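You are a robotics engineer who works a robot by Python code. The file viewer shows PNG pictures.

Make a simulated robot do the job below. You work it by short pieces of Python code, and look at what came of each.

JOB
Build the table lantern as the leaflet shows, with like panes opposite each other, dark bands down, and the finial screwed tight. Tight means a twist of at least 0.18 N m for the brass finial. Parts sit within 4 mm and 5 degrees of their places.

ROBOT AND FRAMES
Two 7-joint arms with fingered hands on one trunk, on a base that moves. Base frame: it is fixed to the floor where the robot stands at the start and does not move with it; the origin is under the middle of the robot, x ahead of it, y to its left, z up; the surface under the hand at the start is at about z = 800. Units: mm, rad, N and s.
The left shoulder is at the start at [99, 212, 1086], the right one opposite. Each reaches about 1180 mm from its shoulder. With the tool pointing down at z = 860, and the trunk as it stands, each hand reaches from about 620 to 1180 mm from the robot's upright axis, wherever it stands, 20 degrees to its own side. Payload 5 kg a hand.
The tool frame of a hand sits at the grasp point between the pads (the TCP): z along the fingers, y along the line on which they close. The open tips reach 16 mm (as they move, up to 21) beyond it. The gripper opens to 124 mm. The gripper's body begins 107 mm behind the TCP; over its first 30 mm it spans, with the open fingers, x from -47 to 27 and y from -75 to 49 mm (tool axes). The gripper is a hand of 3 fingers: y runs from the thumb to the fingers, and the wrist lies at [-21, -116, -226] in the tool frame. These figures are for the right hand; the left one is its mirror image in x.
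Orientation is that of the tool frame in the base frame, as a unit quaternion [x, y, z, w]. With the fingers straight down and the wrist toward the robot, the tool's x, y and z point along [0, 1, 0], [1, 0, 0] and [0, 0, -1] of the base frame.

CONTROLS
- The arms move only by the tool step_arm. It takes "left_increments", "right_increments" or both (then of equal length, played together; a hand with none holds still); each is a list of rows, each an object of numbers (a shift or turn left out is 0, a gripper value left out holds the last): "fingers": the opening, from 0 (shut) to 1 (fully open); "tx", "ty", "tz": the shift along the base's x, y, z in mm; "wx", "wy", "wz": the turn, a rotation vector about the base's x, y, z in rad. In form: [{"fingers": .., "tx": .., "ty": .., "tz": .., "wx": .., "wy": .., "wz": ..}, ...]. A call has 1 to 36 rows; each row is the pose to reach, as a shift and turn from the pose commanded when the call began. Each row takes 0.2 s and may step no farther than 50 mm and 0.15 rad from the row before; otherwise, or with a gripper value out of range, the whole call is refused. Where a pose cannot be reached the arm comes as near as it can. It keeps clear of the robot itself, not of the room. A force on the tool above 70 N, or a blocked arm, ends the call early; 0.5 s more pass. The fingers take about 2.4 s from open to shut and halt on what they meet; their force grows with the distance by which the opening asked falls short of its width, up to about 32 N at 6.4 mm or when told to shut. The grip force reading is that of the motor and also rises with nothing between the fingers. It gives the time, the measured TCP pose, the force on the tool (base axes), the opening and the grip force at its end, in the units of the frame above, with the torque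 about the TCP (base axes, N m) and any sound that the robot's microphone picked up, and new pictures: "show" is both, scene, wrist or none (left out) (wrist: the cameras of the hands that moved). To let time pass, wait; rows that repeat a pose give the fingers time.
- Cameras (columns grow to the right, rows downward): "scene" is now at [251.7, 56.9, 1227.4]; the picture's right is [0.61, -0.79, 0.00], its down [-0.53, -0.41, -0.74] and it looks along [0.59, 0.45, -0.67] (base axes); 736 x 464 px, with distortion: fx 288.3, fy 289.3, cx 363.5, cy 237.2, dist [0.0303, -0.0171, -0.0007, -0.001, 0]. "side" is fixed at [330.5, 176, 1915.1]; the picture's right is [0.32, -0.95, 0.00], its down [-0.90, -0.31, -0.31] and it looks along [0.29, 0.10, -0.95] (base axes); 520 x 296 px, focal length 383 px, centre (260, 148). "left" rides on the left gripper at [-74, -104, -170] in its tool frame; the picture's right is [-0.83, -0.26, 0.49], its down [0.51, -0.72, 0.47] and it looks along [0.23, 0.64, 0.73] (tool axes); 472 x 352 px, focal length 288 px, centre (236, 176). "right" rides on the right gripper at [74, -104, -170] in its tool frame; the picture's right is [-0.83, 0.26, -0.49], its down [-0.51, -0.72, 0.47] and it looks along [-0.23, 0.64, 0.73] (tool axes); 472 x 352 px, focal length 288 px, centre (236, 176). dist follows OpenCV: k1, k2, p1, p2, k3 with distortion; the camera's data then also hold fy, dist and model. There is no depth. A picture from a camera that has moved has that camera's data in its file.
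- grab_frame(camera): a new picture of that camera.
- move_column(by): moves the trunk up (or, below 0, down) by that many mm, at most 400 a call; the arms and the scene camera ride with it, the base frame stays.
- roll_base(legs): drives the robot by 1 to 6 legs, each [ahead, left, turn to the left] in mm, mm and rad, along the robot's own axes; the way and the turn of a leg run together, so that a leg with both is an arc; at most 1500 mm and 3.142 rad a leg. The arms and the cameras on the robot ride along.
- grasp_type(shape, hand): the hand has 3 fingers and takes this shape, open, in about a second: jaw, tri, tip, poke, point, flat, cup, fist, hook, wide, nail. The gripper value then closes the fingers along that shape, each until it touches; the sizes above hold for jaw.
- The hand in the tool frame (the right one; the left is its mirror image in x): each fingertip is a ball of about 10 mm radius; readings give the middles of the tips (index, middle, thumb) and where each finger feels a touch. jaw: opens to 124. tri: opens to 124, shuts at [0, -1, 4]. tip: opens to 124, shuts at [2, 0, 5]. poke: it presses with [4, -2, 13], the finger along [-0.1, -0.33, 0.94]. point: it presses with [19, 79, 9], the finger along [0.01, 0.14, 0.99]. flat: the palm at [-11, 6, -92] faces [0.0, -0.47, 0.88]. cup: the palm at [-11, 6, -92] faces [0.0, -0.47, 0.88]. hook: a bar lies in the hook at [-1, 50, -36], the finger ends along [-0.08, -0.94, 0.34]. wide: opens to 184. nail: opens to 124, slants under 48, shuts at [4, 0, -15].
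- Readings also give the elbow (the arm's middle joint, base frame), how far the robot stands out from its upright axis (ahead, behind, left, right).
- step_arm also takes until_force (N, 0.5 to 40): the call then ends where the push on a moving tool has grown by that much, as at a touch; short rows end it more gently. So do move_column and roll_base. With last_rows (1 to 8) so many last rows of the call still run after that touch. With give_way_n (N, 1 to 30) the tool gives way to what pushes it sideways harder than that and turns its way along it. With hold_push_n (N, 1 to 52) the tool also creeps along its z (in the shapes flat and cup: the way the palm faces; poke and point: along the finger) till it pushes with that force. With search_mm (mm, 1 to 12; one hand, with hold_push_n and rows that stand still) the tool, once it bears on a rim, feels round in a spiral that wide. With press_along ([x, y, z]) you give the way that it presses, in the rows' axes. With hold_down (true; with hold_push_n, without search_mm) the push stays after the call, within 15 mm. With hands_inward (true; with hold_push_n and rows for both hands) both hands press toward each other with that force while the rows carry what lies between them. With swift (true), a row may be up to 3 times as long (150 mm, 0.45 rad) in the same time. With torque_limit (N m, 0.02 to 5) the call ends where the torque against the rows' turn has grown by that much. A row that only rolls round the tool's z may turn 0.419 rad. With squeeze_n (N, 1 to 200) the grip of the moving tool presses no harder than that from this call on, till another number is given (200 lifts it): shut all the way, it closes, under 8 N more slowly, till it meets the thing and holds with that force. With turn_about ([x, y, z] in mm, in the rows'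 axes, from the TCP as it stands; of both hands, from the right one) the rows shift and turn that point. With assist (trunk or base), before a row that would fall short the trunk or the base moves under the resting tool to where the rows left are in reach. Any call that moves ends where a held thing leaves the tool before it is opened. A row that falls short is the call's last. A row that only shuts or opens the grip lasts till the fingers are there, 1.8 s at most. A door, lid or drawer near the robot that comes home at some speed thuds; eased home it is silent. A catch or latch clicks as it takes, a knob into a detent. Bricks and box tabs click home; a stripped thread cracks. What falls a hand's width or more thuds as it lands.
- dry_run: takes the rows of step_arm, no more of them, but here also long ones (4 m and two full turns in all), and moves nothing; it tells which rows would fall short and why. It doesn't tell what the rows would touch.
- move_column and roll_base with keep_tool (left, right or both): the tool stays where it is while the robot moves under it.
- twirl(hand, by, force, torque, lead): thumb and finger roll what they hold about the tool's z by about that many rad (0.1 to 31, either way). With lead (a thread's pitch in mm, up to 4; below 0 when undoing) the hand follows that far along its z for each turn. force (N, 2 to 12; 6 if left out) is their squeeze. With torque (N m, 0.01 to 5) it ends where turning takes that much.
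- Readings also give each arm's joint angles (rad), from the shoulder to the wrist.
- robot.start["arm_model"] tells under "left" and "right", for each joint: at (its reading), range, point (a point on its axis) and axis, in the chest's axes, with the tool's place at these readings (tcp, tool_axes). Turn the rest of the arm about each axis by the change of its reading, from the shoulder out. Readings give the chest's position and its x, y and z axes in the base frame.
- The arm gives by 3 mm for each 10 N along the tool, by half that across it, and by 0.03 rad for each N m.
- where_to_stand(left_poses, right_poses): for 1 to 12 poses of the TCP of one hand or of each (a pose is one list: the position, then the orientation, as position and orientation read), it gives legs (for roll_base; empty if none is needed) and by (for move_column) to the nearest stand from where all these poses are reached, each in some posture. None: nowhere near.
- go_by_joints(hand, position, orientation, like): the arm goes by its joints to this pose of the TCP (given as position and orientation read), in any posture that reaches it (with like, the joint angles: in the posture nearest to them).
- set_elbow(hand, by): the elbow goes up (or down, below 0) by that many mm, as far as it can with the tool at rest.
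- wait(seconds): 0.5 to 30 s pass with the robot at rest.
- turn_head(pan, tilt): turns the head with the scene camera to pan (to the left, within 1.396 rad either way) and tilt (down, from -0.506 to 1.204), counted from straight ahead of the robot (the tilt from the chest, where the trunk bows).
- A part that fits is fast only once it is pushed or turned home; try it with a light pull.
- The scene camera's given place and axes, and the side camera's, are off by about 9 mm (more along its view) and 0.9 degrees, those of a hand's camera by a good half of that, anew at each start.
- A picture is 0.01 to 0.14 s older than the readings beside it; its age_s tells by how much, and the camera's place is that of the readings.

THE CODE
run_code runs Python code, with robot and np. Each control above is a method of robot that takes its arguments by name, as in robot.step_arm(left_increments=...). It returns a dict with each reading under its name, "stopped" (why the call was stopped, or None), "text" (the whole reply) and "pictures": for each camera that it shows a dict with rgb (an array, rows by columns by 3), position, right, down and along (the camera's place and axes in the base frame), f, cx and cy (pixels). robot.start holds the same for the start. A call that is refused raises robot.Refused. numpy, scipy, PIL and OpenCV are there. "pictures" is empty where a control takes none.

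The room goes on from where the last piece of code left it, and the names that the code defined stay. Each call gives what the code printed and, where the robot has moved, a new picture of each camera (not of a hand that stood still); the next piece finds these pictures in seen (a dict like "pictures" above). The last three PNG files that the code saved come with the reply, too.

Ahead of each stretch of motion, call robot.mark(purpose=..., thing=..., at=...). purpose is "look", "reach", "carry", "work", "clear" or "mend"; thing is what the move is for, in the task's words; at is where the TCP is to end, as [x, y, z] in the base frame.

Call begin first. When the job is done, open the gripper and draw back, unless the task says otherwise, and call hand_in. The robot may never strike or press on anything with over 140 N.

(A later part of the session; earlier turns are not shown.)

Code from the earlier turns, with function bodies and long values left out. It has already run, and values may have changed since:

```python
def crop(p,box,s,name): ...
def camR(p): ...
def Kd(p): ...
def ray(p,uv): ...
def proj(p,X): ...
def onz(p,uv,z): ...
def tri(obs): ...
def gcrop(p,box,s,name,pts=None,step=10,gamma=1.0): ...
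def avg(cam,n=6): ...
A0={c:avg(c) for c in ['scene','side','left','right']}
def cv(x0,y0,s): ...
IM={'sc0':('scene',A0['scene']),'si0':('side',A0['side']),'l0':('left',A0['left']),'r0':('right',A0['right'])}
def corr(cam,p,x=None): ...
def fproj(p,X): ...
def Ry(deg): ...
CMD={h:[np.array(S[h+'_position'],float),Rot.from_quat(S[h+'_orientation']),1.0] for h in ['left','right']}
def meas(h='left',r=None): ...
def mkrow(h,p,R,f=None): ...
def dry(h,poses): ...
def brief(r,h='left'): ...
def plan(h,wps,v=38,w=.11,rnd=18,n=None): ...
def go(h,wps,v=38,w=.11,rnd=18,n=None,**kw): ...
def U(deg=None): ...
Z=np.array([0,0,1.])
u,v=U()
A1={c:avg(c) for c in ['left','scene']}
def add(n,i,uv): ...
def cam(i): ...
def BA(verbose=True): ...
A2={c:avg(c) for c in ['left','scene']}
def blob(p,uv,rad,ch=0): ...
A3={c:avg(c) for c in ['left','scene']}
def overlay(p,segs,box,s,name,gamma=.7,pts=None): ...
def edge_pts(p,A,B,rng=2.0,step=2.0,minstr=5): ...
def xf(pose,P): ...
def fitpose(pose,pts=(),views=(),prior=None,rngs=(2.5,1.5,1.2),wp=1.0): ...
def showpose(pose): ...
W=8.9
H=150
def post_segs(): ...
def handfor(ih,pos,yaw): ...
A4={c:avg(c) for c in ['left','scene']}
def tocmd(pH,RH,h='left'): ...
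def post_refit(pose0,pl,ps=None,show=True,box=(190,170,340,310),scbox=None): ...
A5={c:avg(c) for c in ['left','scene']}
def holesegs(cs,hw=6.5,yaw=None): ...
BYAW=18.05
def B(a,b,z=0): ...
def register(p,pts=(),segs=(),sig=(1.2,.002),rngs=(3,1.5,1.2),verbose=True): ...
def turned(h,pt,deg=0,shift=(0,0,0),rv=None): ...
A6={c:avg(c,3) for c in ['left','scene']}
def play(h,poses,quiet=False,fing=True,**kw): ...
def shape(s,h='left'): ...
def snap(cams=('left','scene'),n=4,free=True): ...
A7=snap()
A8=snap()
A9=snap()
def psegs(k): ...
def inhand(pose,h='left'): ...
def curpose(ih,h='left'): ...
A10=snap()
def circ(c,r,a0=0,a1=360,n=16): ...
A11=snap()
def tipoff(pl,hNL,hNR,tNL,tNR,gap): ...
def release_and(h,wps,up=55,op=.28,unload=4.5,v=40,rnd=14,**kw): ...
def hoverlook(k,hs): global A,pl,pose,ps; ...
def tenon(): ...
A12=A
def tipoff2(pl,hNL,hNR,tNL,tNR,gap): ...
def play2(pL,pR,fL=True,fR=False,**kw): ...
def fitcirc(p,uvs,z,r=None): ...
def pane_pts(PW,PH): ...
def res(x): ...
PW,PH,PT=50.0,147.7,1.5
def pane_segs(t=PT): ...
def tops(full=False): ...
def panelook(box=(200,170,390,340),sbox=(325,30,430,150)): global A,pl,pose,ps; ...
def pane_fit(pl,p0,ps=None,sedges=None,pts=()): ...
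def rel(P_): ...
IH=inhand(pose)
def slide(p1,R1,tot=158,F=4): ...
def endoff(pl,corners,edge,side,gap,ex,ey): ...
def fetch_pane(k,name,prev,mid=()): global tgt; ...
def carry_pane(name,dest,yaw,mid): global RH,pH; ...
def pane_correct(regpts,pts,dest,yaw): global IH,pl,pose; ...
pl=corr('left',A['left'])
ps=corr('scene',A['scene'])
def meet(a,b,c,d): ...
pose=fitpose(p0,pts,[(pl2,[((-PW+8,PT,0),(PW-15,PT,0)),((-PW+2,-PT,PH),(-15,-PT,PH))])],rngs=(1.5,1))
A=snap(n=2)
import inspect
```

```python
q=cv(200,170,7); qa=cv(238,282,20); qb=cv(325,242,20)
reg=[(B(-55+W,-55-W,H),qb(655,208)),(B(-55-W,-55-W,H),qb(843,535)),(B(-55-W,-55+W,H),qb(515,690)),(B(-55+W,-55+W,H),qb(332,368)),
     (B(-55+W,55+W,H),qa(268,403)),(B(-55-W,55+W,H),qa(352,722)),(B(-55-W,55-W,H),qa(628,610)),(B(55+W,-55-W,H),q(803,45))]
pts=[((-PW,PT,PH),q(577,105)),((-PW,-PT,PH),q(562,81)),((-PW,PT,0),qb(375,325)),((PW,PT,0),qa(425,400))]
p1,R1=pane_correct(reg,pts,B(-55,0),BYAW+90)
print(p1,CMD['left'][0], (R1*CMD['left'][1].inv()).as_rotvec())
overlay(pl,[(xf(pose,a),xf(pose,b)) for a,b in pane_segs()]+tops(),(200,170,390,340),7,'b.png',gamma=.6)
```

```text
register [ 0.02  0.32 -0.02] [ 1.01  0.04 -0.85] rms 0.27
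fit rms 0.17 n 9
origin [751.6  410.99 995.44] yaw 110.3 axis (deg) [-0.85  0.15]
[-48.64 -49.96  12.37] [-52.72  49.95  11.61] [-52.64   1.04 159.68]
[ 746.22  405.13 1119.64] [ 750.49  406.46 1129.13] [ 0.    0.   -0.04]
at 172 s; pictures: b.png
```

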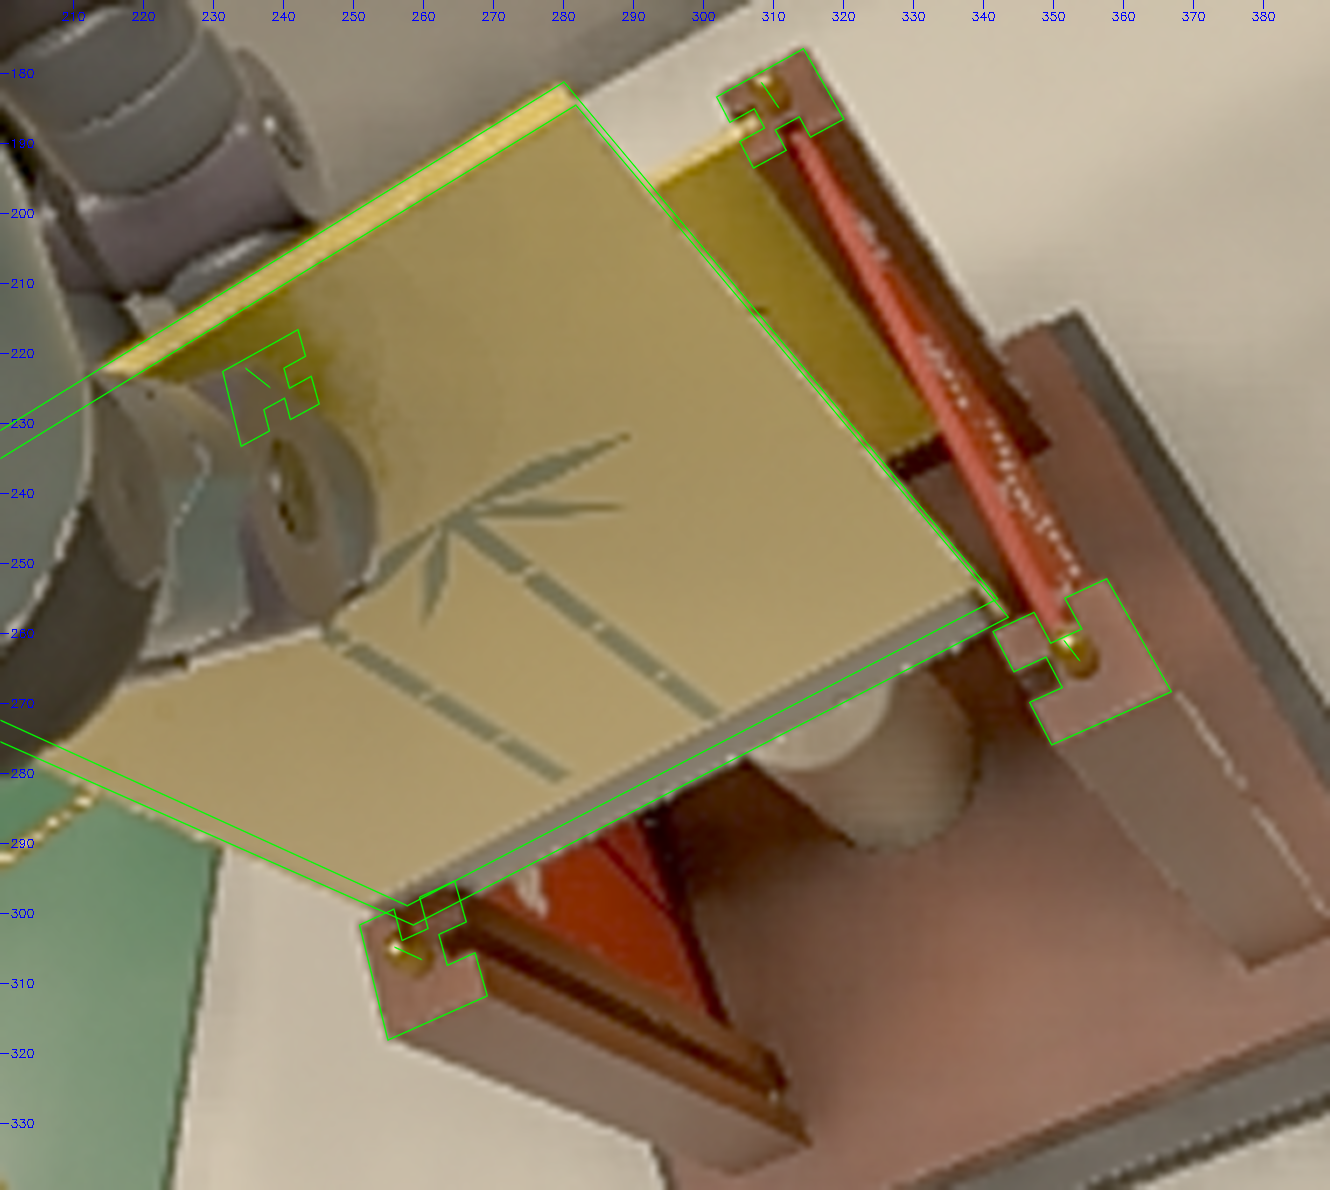

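```python
robot.mark(purpose='carry',thing='second yellow pane',at=[float(x) for x in p1-151.5*Z])
r=play('left',[(p1+8*Z,R1,None),(p1+4*Z,R1,None),(p1,R1,None)],fing=False)
A=snap(); pl=corr('left',A['left'])
gcrop(A['left'],(238,282,283,322),20,'a.png',gamma=.5)
gcrop(A['left'],(325,242,370,282),20,'b.png',gamma=.5)
gcrop(A['left'],(200,170,390,340),7,'c.png',gamma=.6)
```

```text
t=172.8 stop=None left p=[ 744.3  407.1 1119.2] yaw=16.9 z_axis=[0.069, 0.023, -0.997] F=[0.4, -0.5, -0.4] T=[0.0, 0.04, -0.02] open=1.2 grip=13.8
    left_fingertips: [[-8.4, 9.3, 4.2], [14.9, 7.9, 4.3], [-1.0, -9.8, 3.2]]
    left_touch: [[-8.5, 0.7, 4.1], [14.5, 1.2, 3.4], [-0.3, -1.8, 3.9]]
    left joints allow a turn about the tool's z of: [3.142, -2.094]
at 173 s; pictures: scene, left, side, a.png, b.png, c.png
```

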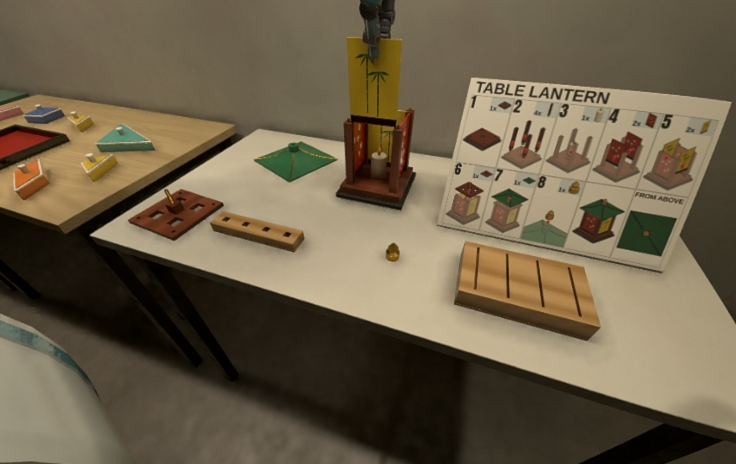

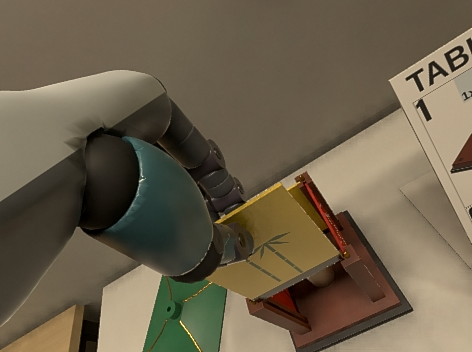

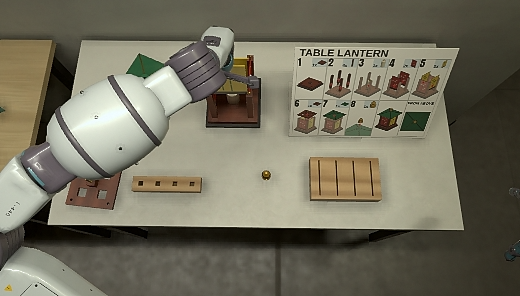

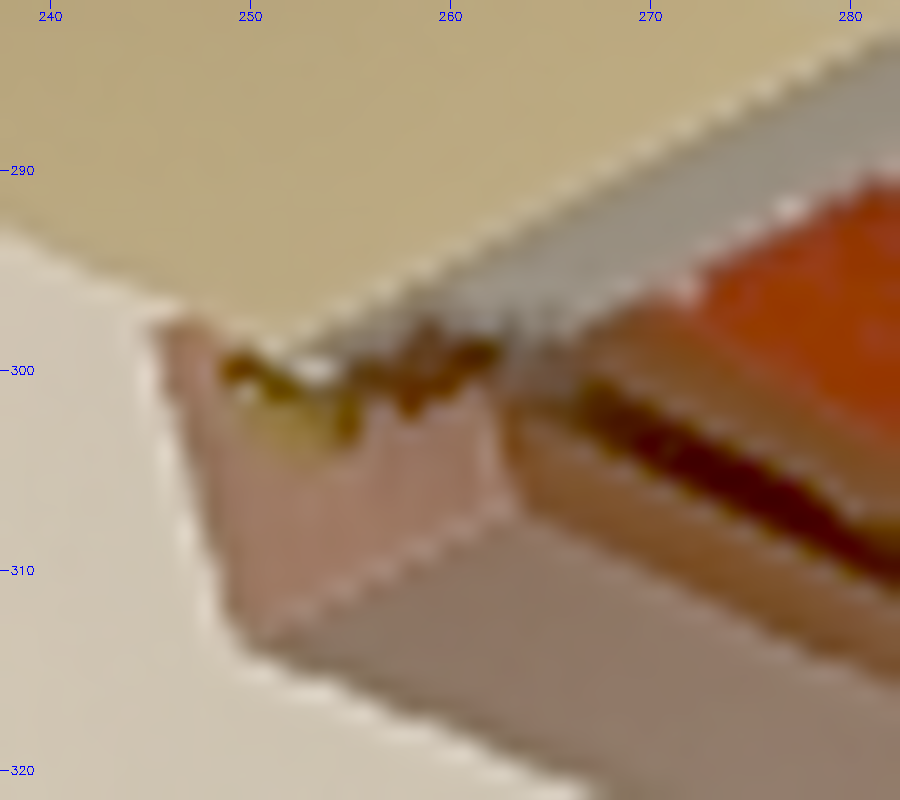

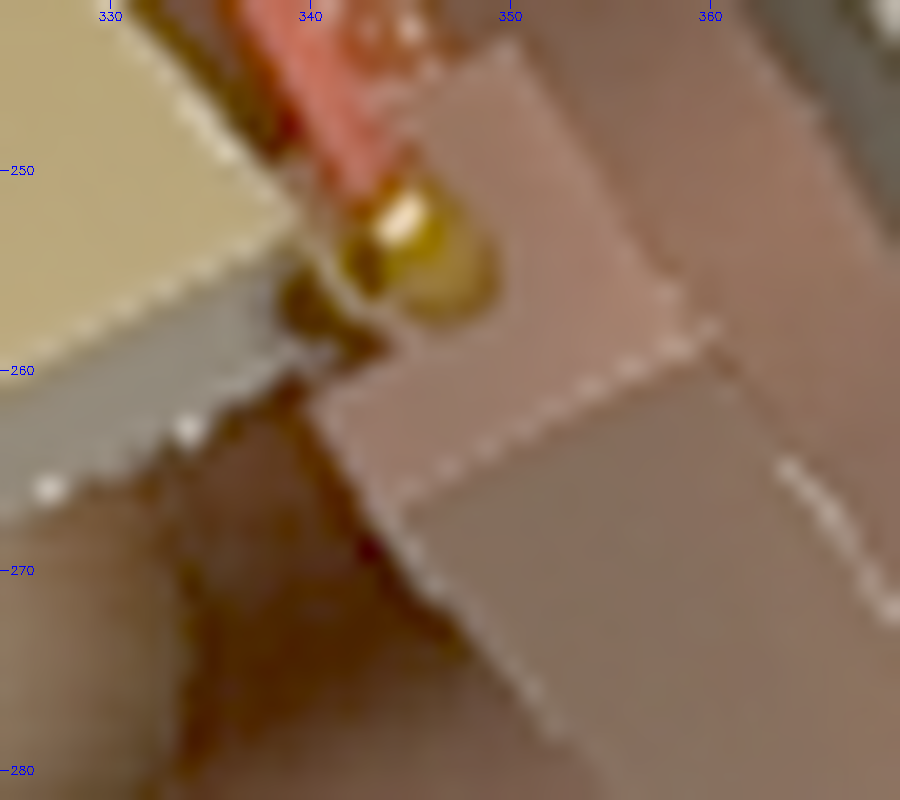

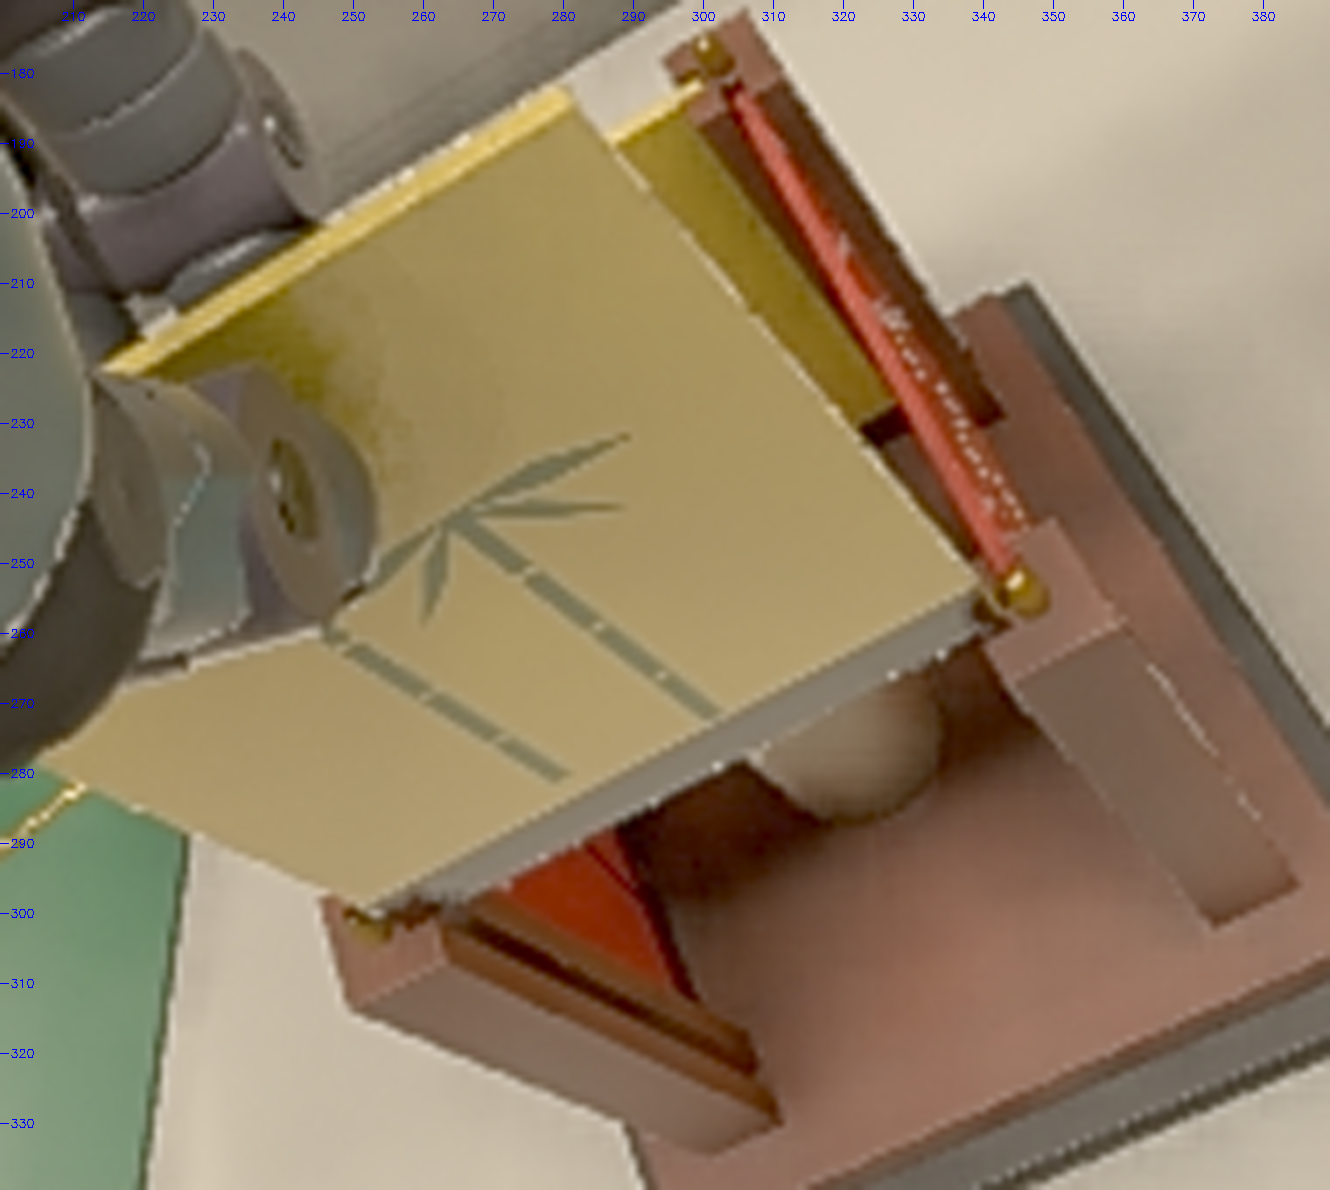

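```python
reg=[(B(-55+W,-55-W,H),qb(508,40)),(B(-55-W,-55-W,H),qb(715,335)),(B(-55-W,-55+W,H),qb(388,515)),
     (B(-55+W,55+W,H),qa(152,325)),(B(-55-W,55+W,H),qa(240,645)),(B(-55-W,55-W,H),qa(520,515)),(B(55+W,-55-W,H),q(745,8))]
pts=[((-PW,PT,PH),q(577,105)),((-PW,-PT,PH),q(562,81)),((-PW,PT,0),qb(375,325)),((PW,PT,0),qa(425,400))]
p2,R2=pane_correct(reg,pts,B(-55,0),BYAW+90)
print(p2-CMD['left'][0], (R2*CMD['left'][1].inv()).as_rotvec())
sg=[(xf(pose,a),xf(pose,b)) for a,b in pane_segs()]+tops()
overlay(pl,sg,(238,282,283,322),20,'a.png',gamma=.5);overlay(pl,sg,(325,235,370,282),20,'b.png',gamma=.5)
```

```text
register [-0.33  0.79 -0.02] [ 0.74  0.36 -0.14] rms 0.3
fit rms 0.17 n 9
origin [747.22 408.61 985.95] yaw 108.3 axis (deg) [-0.88  0.31]
[-55.35 -50.91   3.  ] [-55.83  49.08   2.  ] [-57.5    0.55 150.18]
[0.28 1.01 0.  ] [-0.  0. -0.]
at 173 s; pictures: a.png, b.png
```

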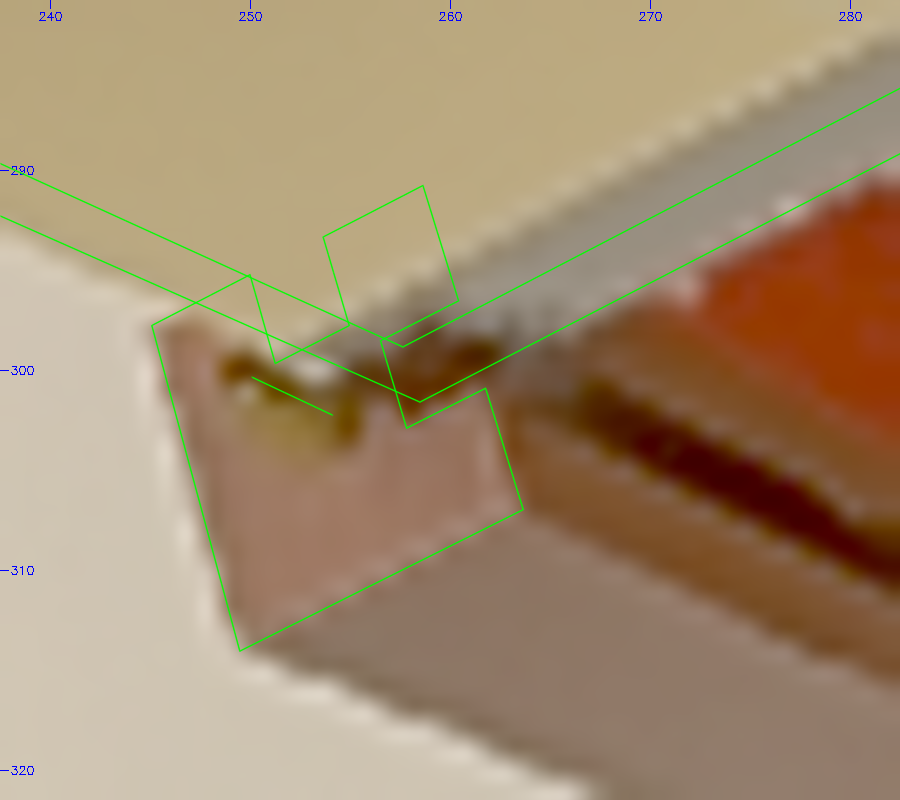

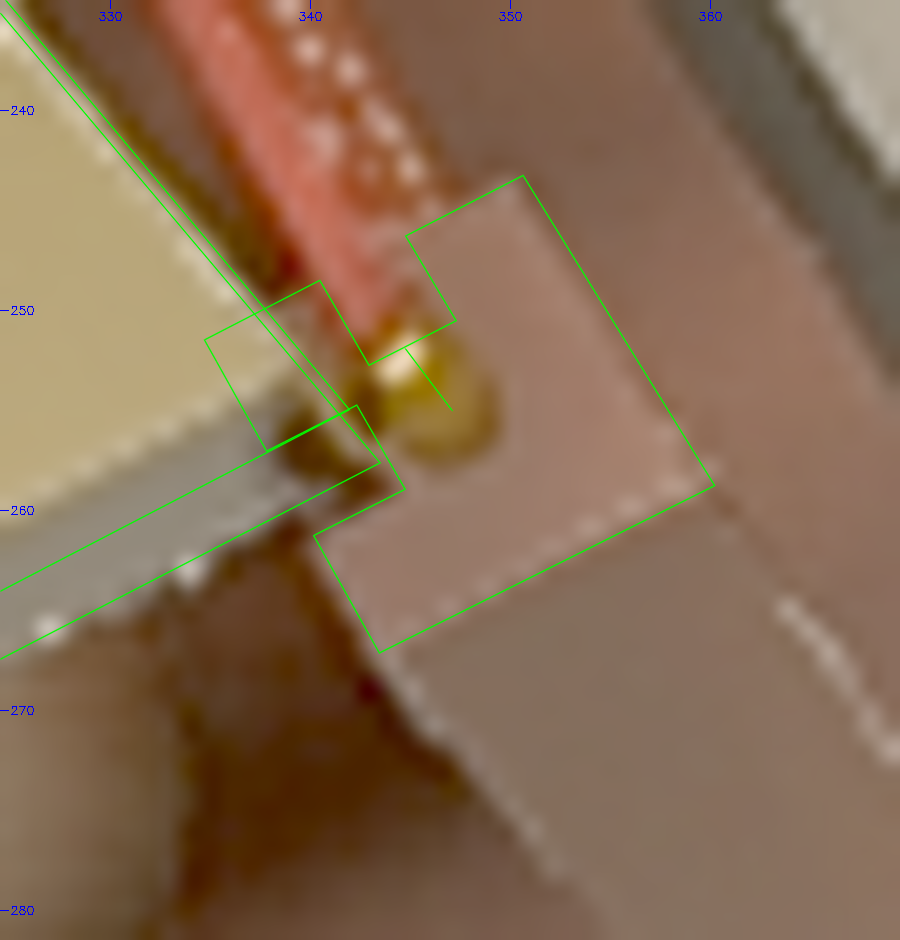

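```python
ax=xf(pose,(0,0,PH))-xf(pose,(0,0,0)); ax/=np.linalg.norm(ax)
rv=np.cross(ax,Z)*0.7+np.array([0,0,-np.radians(.25)])
p3,R3=turned('left',pose[:3],rv=rv,shift=(B(-55,0)+152.5*Z-pose[:3])*0.8)
print(p3-CMD['left'][0])
r=slide(p3,R3)
```

```text
[ 1.65  0.3  -0.01]
t=180.6 stop=stopped in row 19 (left hand): the force on the tool changed by as much as was asked; the commanded pose now lies on the row's line, as far along as the tool got left p=[745.4 405.  967.6] yaw=16.2 z_axis=[0.058, 0.024, -0.998] F=[0.1, -0.6, 1.2] T=[0.02, 0.0, 0.0] open=0.6 grip=13.8
    left_fingertips: [[-9.7, 8.9, 6.0], [15.6, 7.7, 4.1], [-1.0, -9.8, 3.2]]
    left_touch: [[-9.4, 0.8, 3.8], [15.4, 0.2, 3.9], [-0.1, -1.7, 4.4]]
    left joints allow a turn about the tool's z of: [3.665, -2.269]
    stopped in row 19 (left hand): the force on the tool changed by as much as was asked; the commanded pose now lies on the row's line, as far along as the tool got
sank 152.0
at 181 s; pictures: scene, left, side
```

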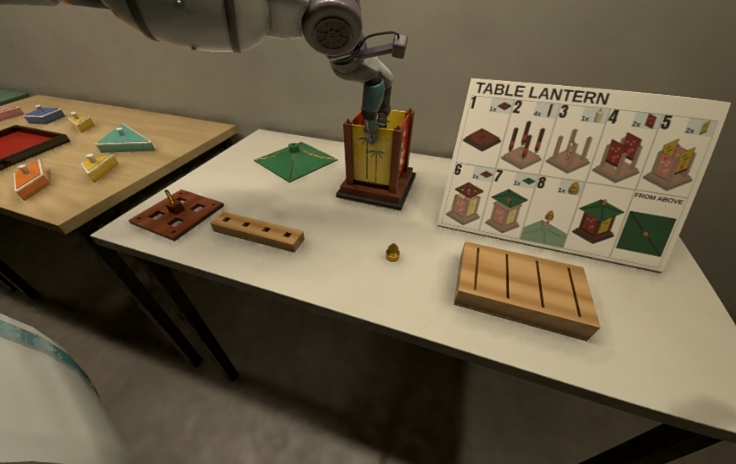

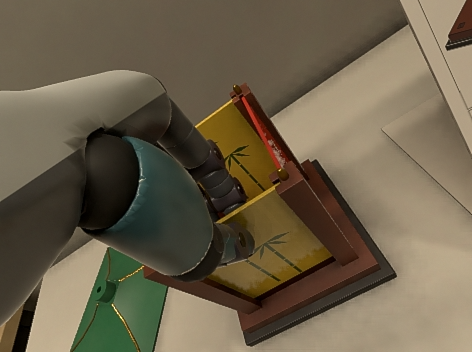

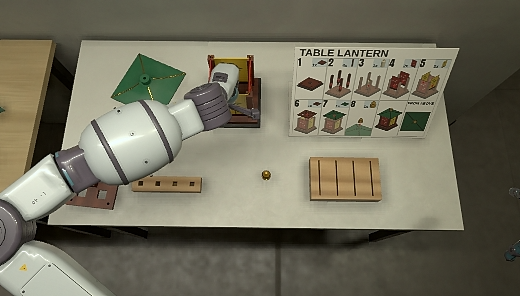

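```python
A=snap(); ps=corr('scene',A['scene']); pd=corr('side',A['side'])
gcrop(A['scene'],(120,180,235,248),11,'a.png',gamma=.6)
print(type(A8),A8.keys(),A9.keys())
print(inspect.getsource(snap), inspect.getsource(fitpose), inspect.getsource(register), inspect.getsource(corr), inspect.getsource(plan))
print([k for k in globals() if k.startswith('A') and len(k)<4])
gcrop(A['left'],(130,70,420,350),4,'b.png',gamma=.6)
```

```text
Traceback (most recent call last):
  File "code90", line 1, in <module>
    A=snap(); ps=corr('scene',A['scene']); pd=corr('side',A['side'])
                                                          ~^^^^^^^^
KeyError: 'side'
at 181 s; pictures: none, as the robot has not moved
```

```python
gcrop(A['scene'],(120,180,235,248),11,'a.png',gamma=.6)
print(type(A8),A8.keys(),A9.keys())
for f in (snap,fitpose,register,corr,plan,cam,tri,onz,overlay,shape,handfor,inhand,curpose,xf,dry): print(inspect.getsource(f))
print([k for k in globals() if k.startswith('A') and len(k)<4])
gcrop(A['left'],(130,70,420,350),4,'b.png',gamma=.6)
```

```text
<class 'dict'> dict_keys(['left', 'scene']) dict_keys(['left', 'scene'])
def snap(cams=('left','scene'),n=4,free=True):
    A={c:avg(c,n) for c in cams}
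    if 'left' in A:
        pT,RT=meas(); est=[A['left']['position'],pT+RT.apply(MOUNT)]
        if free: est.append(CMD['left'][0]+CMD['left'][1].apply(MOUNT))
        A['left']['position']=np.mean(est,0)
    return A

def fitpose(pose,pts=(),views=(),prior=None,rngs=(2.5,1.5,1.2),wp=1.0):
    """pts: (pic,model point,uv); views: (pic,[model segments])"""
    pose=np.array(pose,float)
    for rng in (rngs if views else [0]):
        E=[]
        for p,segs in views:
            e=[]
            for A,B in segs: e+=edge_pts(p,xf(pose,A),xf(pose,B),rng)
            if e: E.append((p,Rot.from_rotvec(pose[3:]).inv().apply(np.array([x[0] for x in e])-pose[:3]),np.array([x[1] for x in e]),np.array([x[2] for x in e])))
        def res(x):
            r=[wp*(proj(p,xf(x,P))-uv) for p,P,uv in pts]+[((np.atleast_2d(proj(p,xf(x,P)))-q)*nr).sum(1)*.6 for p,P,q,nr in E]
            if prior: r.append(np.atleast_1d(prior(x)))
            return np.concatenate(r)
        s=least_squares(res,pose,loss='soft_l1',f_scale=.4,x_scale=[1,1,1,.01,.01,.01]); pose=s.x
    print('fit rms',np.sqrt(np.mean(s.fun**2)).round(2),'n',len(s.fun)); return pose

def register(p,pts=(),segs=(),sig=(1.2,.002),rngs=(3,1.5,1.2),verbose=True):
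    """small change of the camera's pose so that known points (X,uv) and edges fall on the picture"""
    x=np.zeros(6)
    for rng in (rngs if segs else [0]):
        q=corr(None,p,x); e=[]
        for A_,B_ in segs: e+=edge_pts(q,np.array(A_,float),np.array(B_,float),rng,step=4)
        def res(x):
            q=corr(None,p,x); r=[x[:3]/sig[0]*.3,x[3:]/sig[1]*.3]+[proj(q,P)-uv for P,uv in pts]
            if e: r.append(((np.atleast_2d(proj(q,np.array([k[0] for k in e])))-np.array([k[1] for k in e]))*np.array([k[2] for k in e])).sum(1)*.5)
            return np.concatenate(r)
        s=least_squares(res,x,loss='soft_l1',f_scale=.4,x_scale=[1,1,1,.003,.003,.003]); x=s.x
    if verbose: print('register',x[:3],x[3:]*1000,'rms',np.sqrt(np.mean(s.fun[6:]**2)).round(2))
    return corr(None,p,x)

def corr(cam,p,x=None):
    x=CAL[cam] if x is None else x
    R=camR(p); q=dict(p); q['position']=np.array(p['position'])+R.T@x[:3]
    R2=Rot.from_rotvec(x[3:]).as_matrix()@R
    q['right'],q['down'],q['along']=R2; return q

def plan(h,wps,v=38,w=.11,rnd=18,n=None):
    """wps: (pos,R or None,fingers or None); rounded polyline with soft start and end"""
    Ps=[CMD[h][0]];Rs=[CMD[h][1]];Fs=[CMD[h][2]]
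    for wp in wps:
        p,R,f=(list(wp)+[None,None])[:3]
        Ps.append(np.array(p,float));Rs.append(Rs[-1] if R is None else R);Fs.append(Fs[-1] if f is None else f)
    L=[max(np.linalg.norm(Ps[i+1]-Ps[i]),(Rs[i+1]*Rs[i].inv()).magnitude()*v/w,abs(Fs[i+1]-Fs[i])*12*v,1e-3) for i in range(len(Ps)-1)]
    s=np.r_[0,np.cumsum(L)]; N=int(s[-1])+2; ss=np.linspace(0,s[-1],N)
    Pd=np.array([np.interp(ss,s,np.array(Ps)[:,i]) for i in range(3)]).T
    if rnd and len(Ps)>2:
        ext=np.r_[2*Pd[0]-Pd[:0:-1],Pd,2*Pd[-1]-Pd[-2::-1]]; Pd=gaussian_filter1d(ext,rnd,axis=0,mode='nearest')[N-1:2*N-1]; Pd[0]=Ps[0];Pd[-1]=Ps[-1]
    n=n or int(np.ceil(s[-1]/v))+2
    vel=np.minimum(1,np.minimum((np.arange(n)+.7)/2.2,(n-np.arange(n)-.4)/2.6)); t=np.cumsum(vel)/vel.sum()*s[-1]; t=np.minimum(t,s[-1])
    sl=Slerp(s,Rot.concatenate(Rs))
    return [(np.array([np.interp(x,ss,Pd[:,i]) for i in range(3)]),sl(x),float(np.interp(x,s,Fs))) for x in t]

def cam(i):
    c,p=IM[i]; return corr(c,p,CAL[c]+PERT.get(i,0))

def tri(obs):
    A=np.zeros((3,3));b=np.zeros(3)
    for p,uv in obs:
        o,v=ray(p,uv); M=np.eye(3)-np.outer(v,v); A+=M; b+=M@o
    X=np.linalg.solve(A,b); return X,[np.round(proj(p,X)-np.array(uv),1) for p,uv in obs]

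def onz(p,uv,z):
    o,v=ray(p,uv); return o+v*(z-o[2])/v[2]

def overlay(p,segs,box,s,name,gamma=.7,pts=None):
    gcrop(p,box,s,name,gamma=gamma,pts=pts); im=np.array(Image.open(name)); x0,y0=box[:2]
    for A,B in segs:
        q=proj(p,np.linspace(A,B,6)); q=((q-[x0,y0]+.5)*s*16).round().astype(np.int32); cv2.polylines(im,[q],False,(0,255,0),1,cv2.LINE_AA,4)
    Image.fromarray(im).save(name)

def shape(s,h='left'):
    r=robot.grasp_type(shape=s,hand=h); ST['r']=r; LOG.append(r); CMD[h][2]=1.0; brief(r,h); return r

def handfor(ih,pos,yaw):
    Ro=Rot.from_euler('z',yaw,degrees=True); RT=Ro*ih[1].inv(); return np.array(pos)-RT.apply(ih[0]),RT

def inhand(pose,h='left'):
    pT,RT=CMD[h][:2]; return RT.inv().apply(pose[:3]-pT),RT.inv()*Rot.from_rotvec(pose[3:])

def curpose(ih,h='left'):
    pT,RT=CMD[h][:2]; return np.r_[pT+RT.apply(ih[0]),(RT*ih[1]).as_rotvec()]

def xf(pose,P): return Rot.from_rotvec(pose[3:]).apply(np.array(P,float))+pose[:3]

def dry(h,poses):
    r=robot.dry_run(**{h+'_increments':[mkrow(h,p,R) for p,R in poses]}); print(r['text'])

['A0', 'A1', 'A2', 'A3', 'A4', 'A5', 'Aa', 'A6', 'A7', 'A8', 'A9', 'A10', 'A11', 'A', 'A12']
at 181 s; pictures: a.png, b.png
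```

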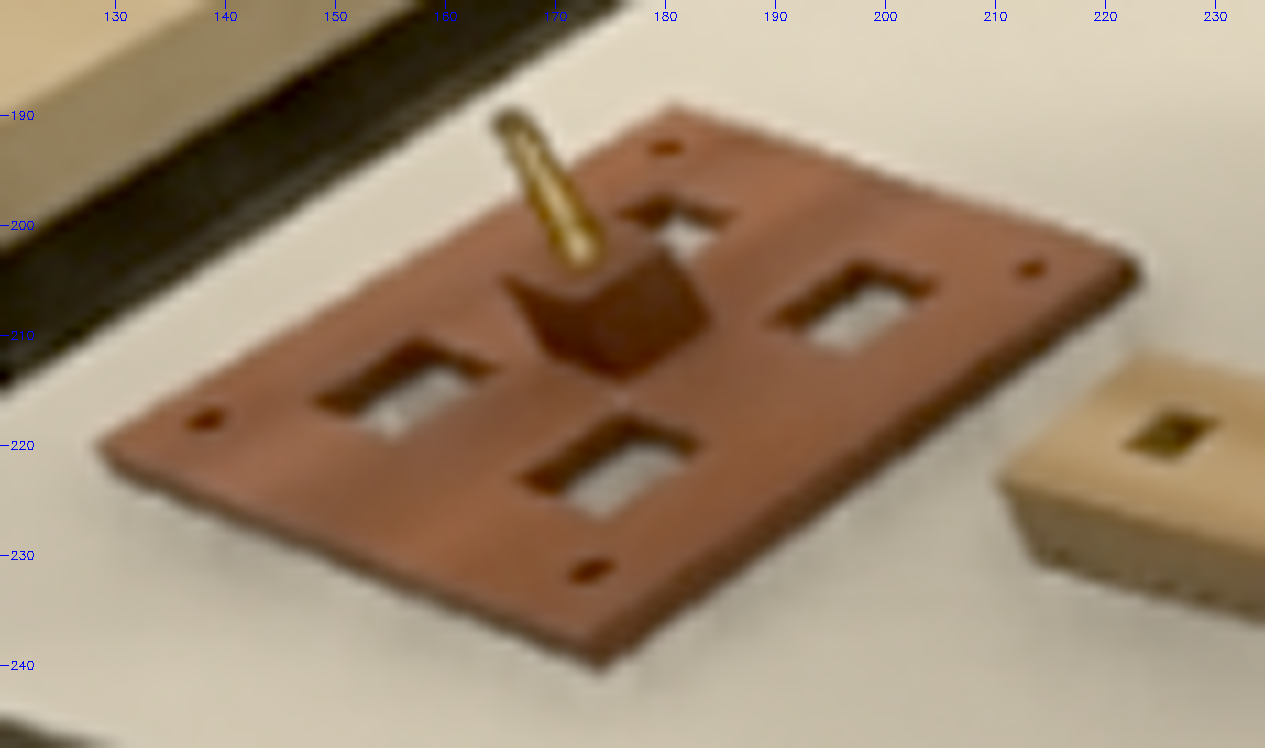

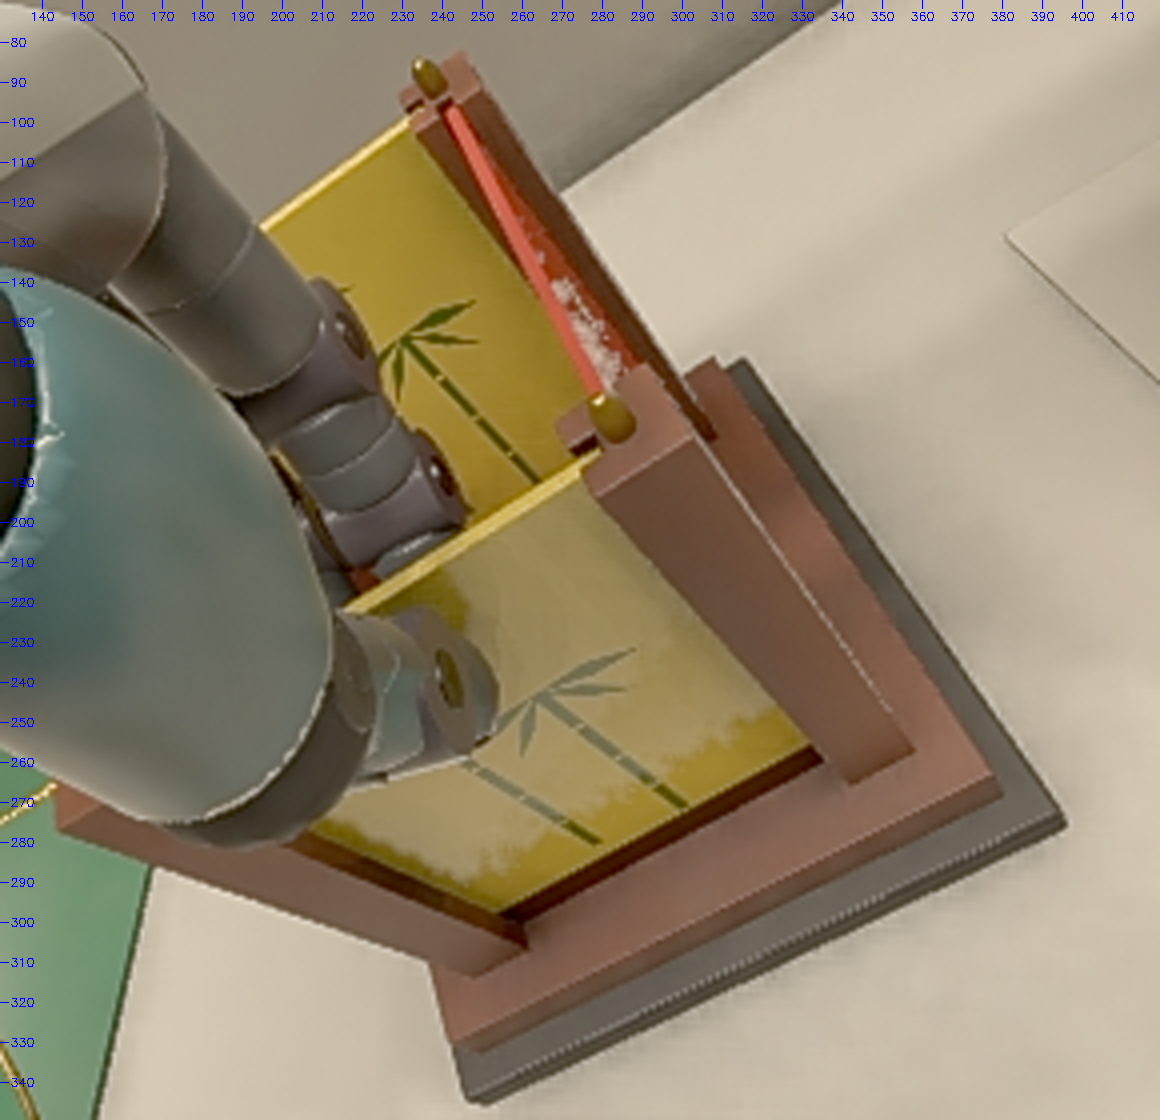

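```python
q=cv(120,180,11)
cs=[q(97,445),q(675,103),q(1128,255),q(598,655)]; hs=[q(205,420),q(665,148),q(1031,269),q(591,571)]
for z in (809,811,813):
    C=np.array([onz(ps,w,z) for w in cs]); Hh=np.array([onz(ps,w,z) for w in hs])
    print(z,'sides',np.linalg.norm(C-np.roll(C,1,0),axis=1).round(1),'holes',np.linalg.norm(Hh-np.roll(Hh,1,0),axis=1).round(1),C.mean(0),Hh.mean(0))
print(C,Hh)
print([np.degrees(np.arctan2(*(Hh[(i+1)%4]-Hh[i])[[1,0]])).round(1) for i in range(4)])
c0=np.r_[Hh.mean(0)[:2],811]
for nm,Ak in [('A0',A0),('A1',A1),('A2',A2),('A3',A3),('A4',A4),('A5',A5),('A6',A6),('A7',A7),('A8',A8),('A9',A9),('A10',A10),('A11',A11),('A12',A12)]:
    for c in Ak:
        try: print(nm,c,proj(corr(c,Ak[c]),c0).round(0),end='; ')
        except Exception as e: print(nm,c,'x')
print(IM.keys(), [IM[k][0] for k in IM])
```

```text
809 sides [145.7 139.4 139.9 140.1] holes [111.6 110.5 111.1 110.6] [420.26 730.06 809.  ] [420.62 733.05 809.  ]
811 sides [144.9 138.7 139.2 139.4] holes [111.1 109.9 110.6 110.1] [419.44 726.79 811.  ] [419.8  729.76 811.  ]
813 sides [144.2 138.  138.5 138.7] holes [110.5 109.4 110.  109.6] [418.62 723.51 813.  ] [418.98 726.47 813.  ]
[[336.97 777.53 813.  ]
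 [471.58 807.93 813.  ]
 [499.95 672.34 813.  ]
 [365.99 636.24 813.  ]] [[353.68 768.95 813.  ]
 [460.67 791.71 813.  ]
 [484.31 684.24 813.  ]
 [377.25 660.96 813.  ]]
[np.float64(12.0), np.float64(-77.6), np.float64(-167.7), np.float64(102.3)]
A0 scene [178. 212.]; A0 side [ 94. 183.]; A0 left [231. 416.]; A0 right [41659. -3919.]; A1 left [143. 366.]; A1 scene [178. 212.]; A2 left [ 97. 369.]; A2 scene [178. 212.]; A3 left [127. 369.]; A3 scene [178. 212.]; A4 left [-15. 609.]; A4 scene [178. 212.]; A5 left [  5. 744.]; A5 scene [178. 212.]; A6 left [-24. 843.]; A6 scene [178. 212.]; A7 left [ 72. 751.]; A7 scene [178. 212.]; A8 left [222. 328.]; A8 scene [178. 212.]; A9 left [217. 327.]; A9 scene [178. 212.]; A10 left [-78. 771.]; A10 scene [178. 212.]; A11 left [-144. 1153.]; A11 scene [178. 212.]; A12 left [423. 554.]; A12 scene [177. 212.]; dict_keys(['sc0', 'si0', 'l0', 'r0', 'l1', 'l2', 'l4', 'sc4', 'l12', 'l8']) ['scene', 'side', 'left', 'right', 'left', 'left', 'left', 'scene', 'left', 'left']
at 181 s; pictures: none, as the robot has not moved
```

```python
gcrop(A8['left'],(150,270,290,352),9,'a.png',gamma=.6)
gcrop(A0['side'],(60,150,130,215),14,'b.png',gamma=.6)
gcrop(A['scene'],(440,100,730,275),5,'c.png',gamma=.8)
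```

```text
at 181 s; pictures: a.png, b.png, c.png
```

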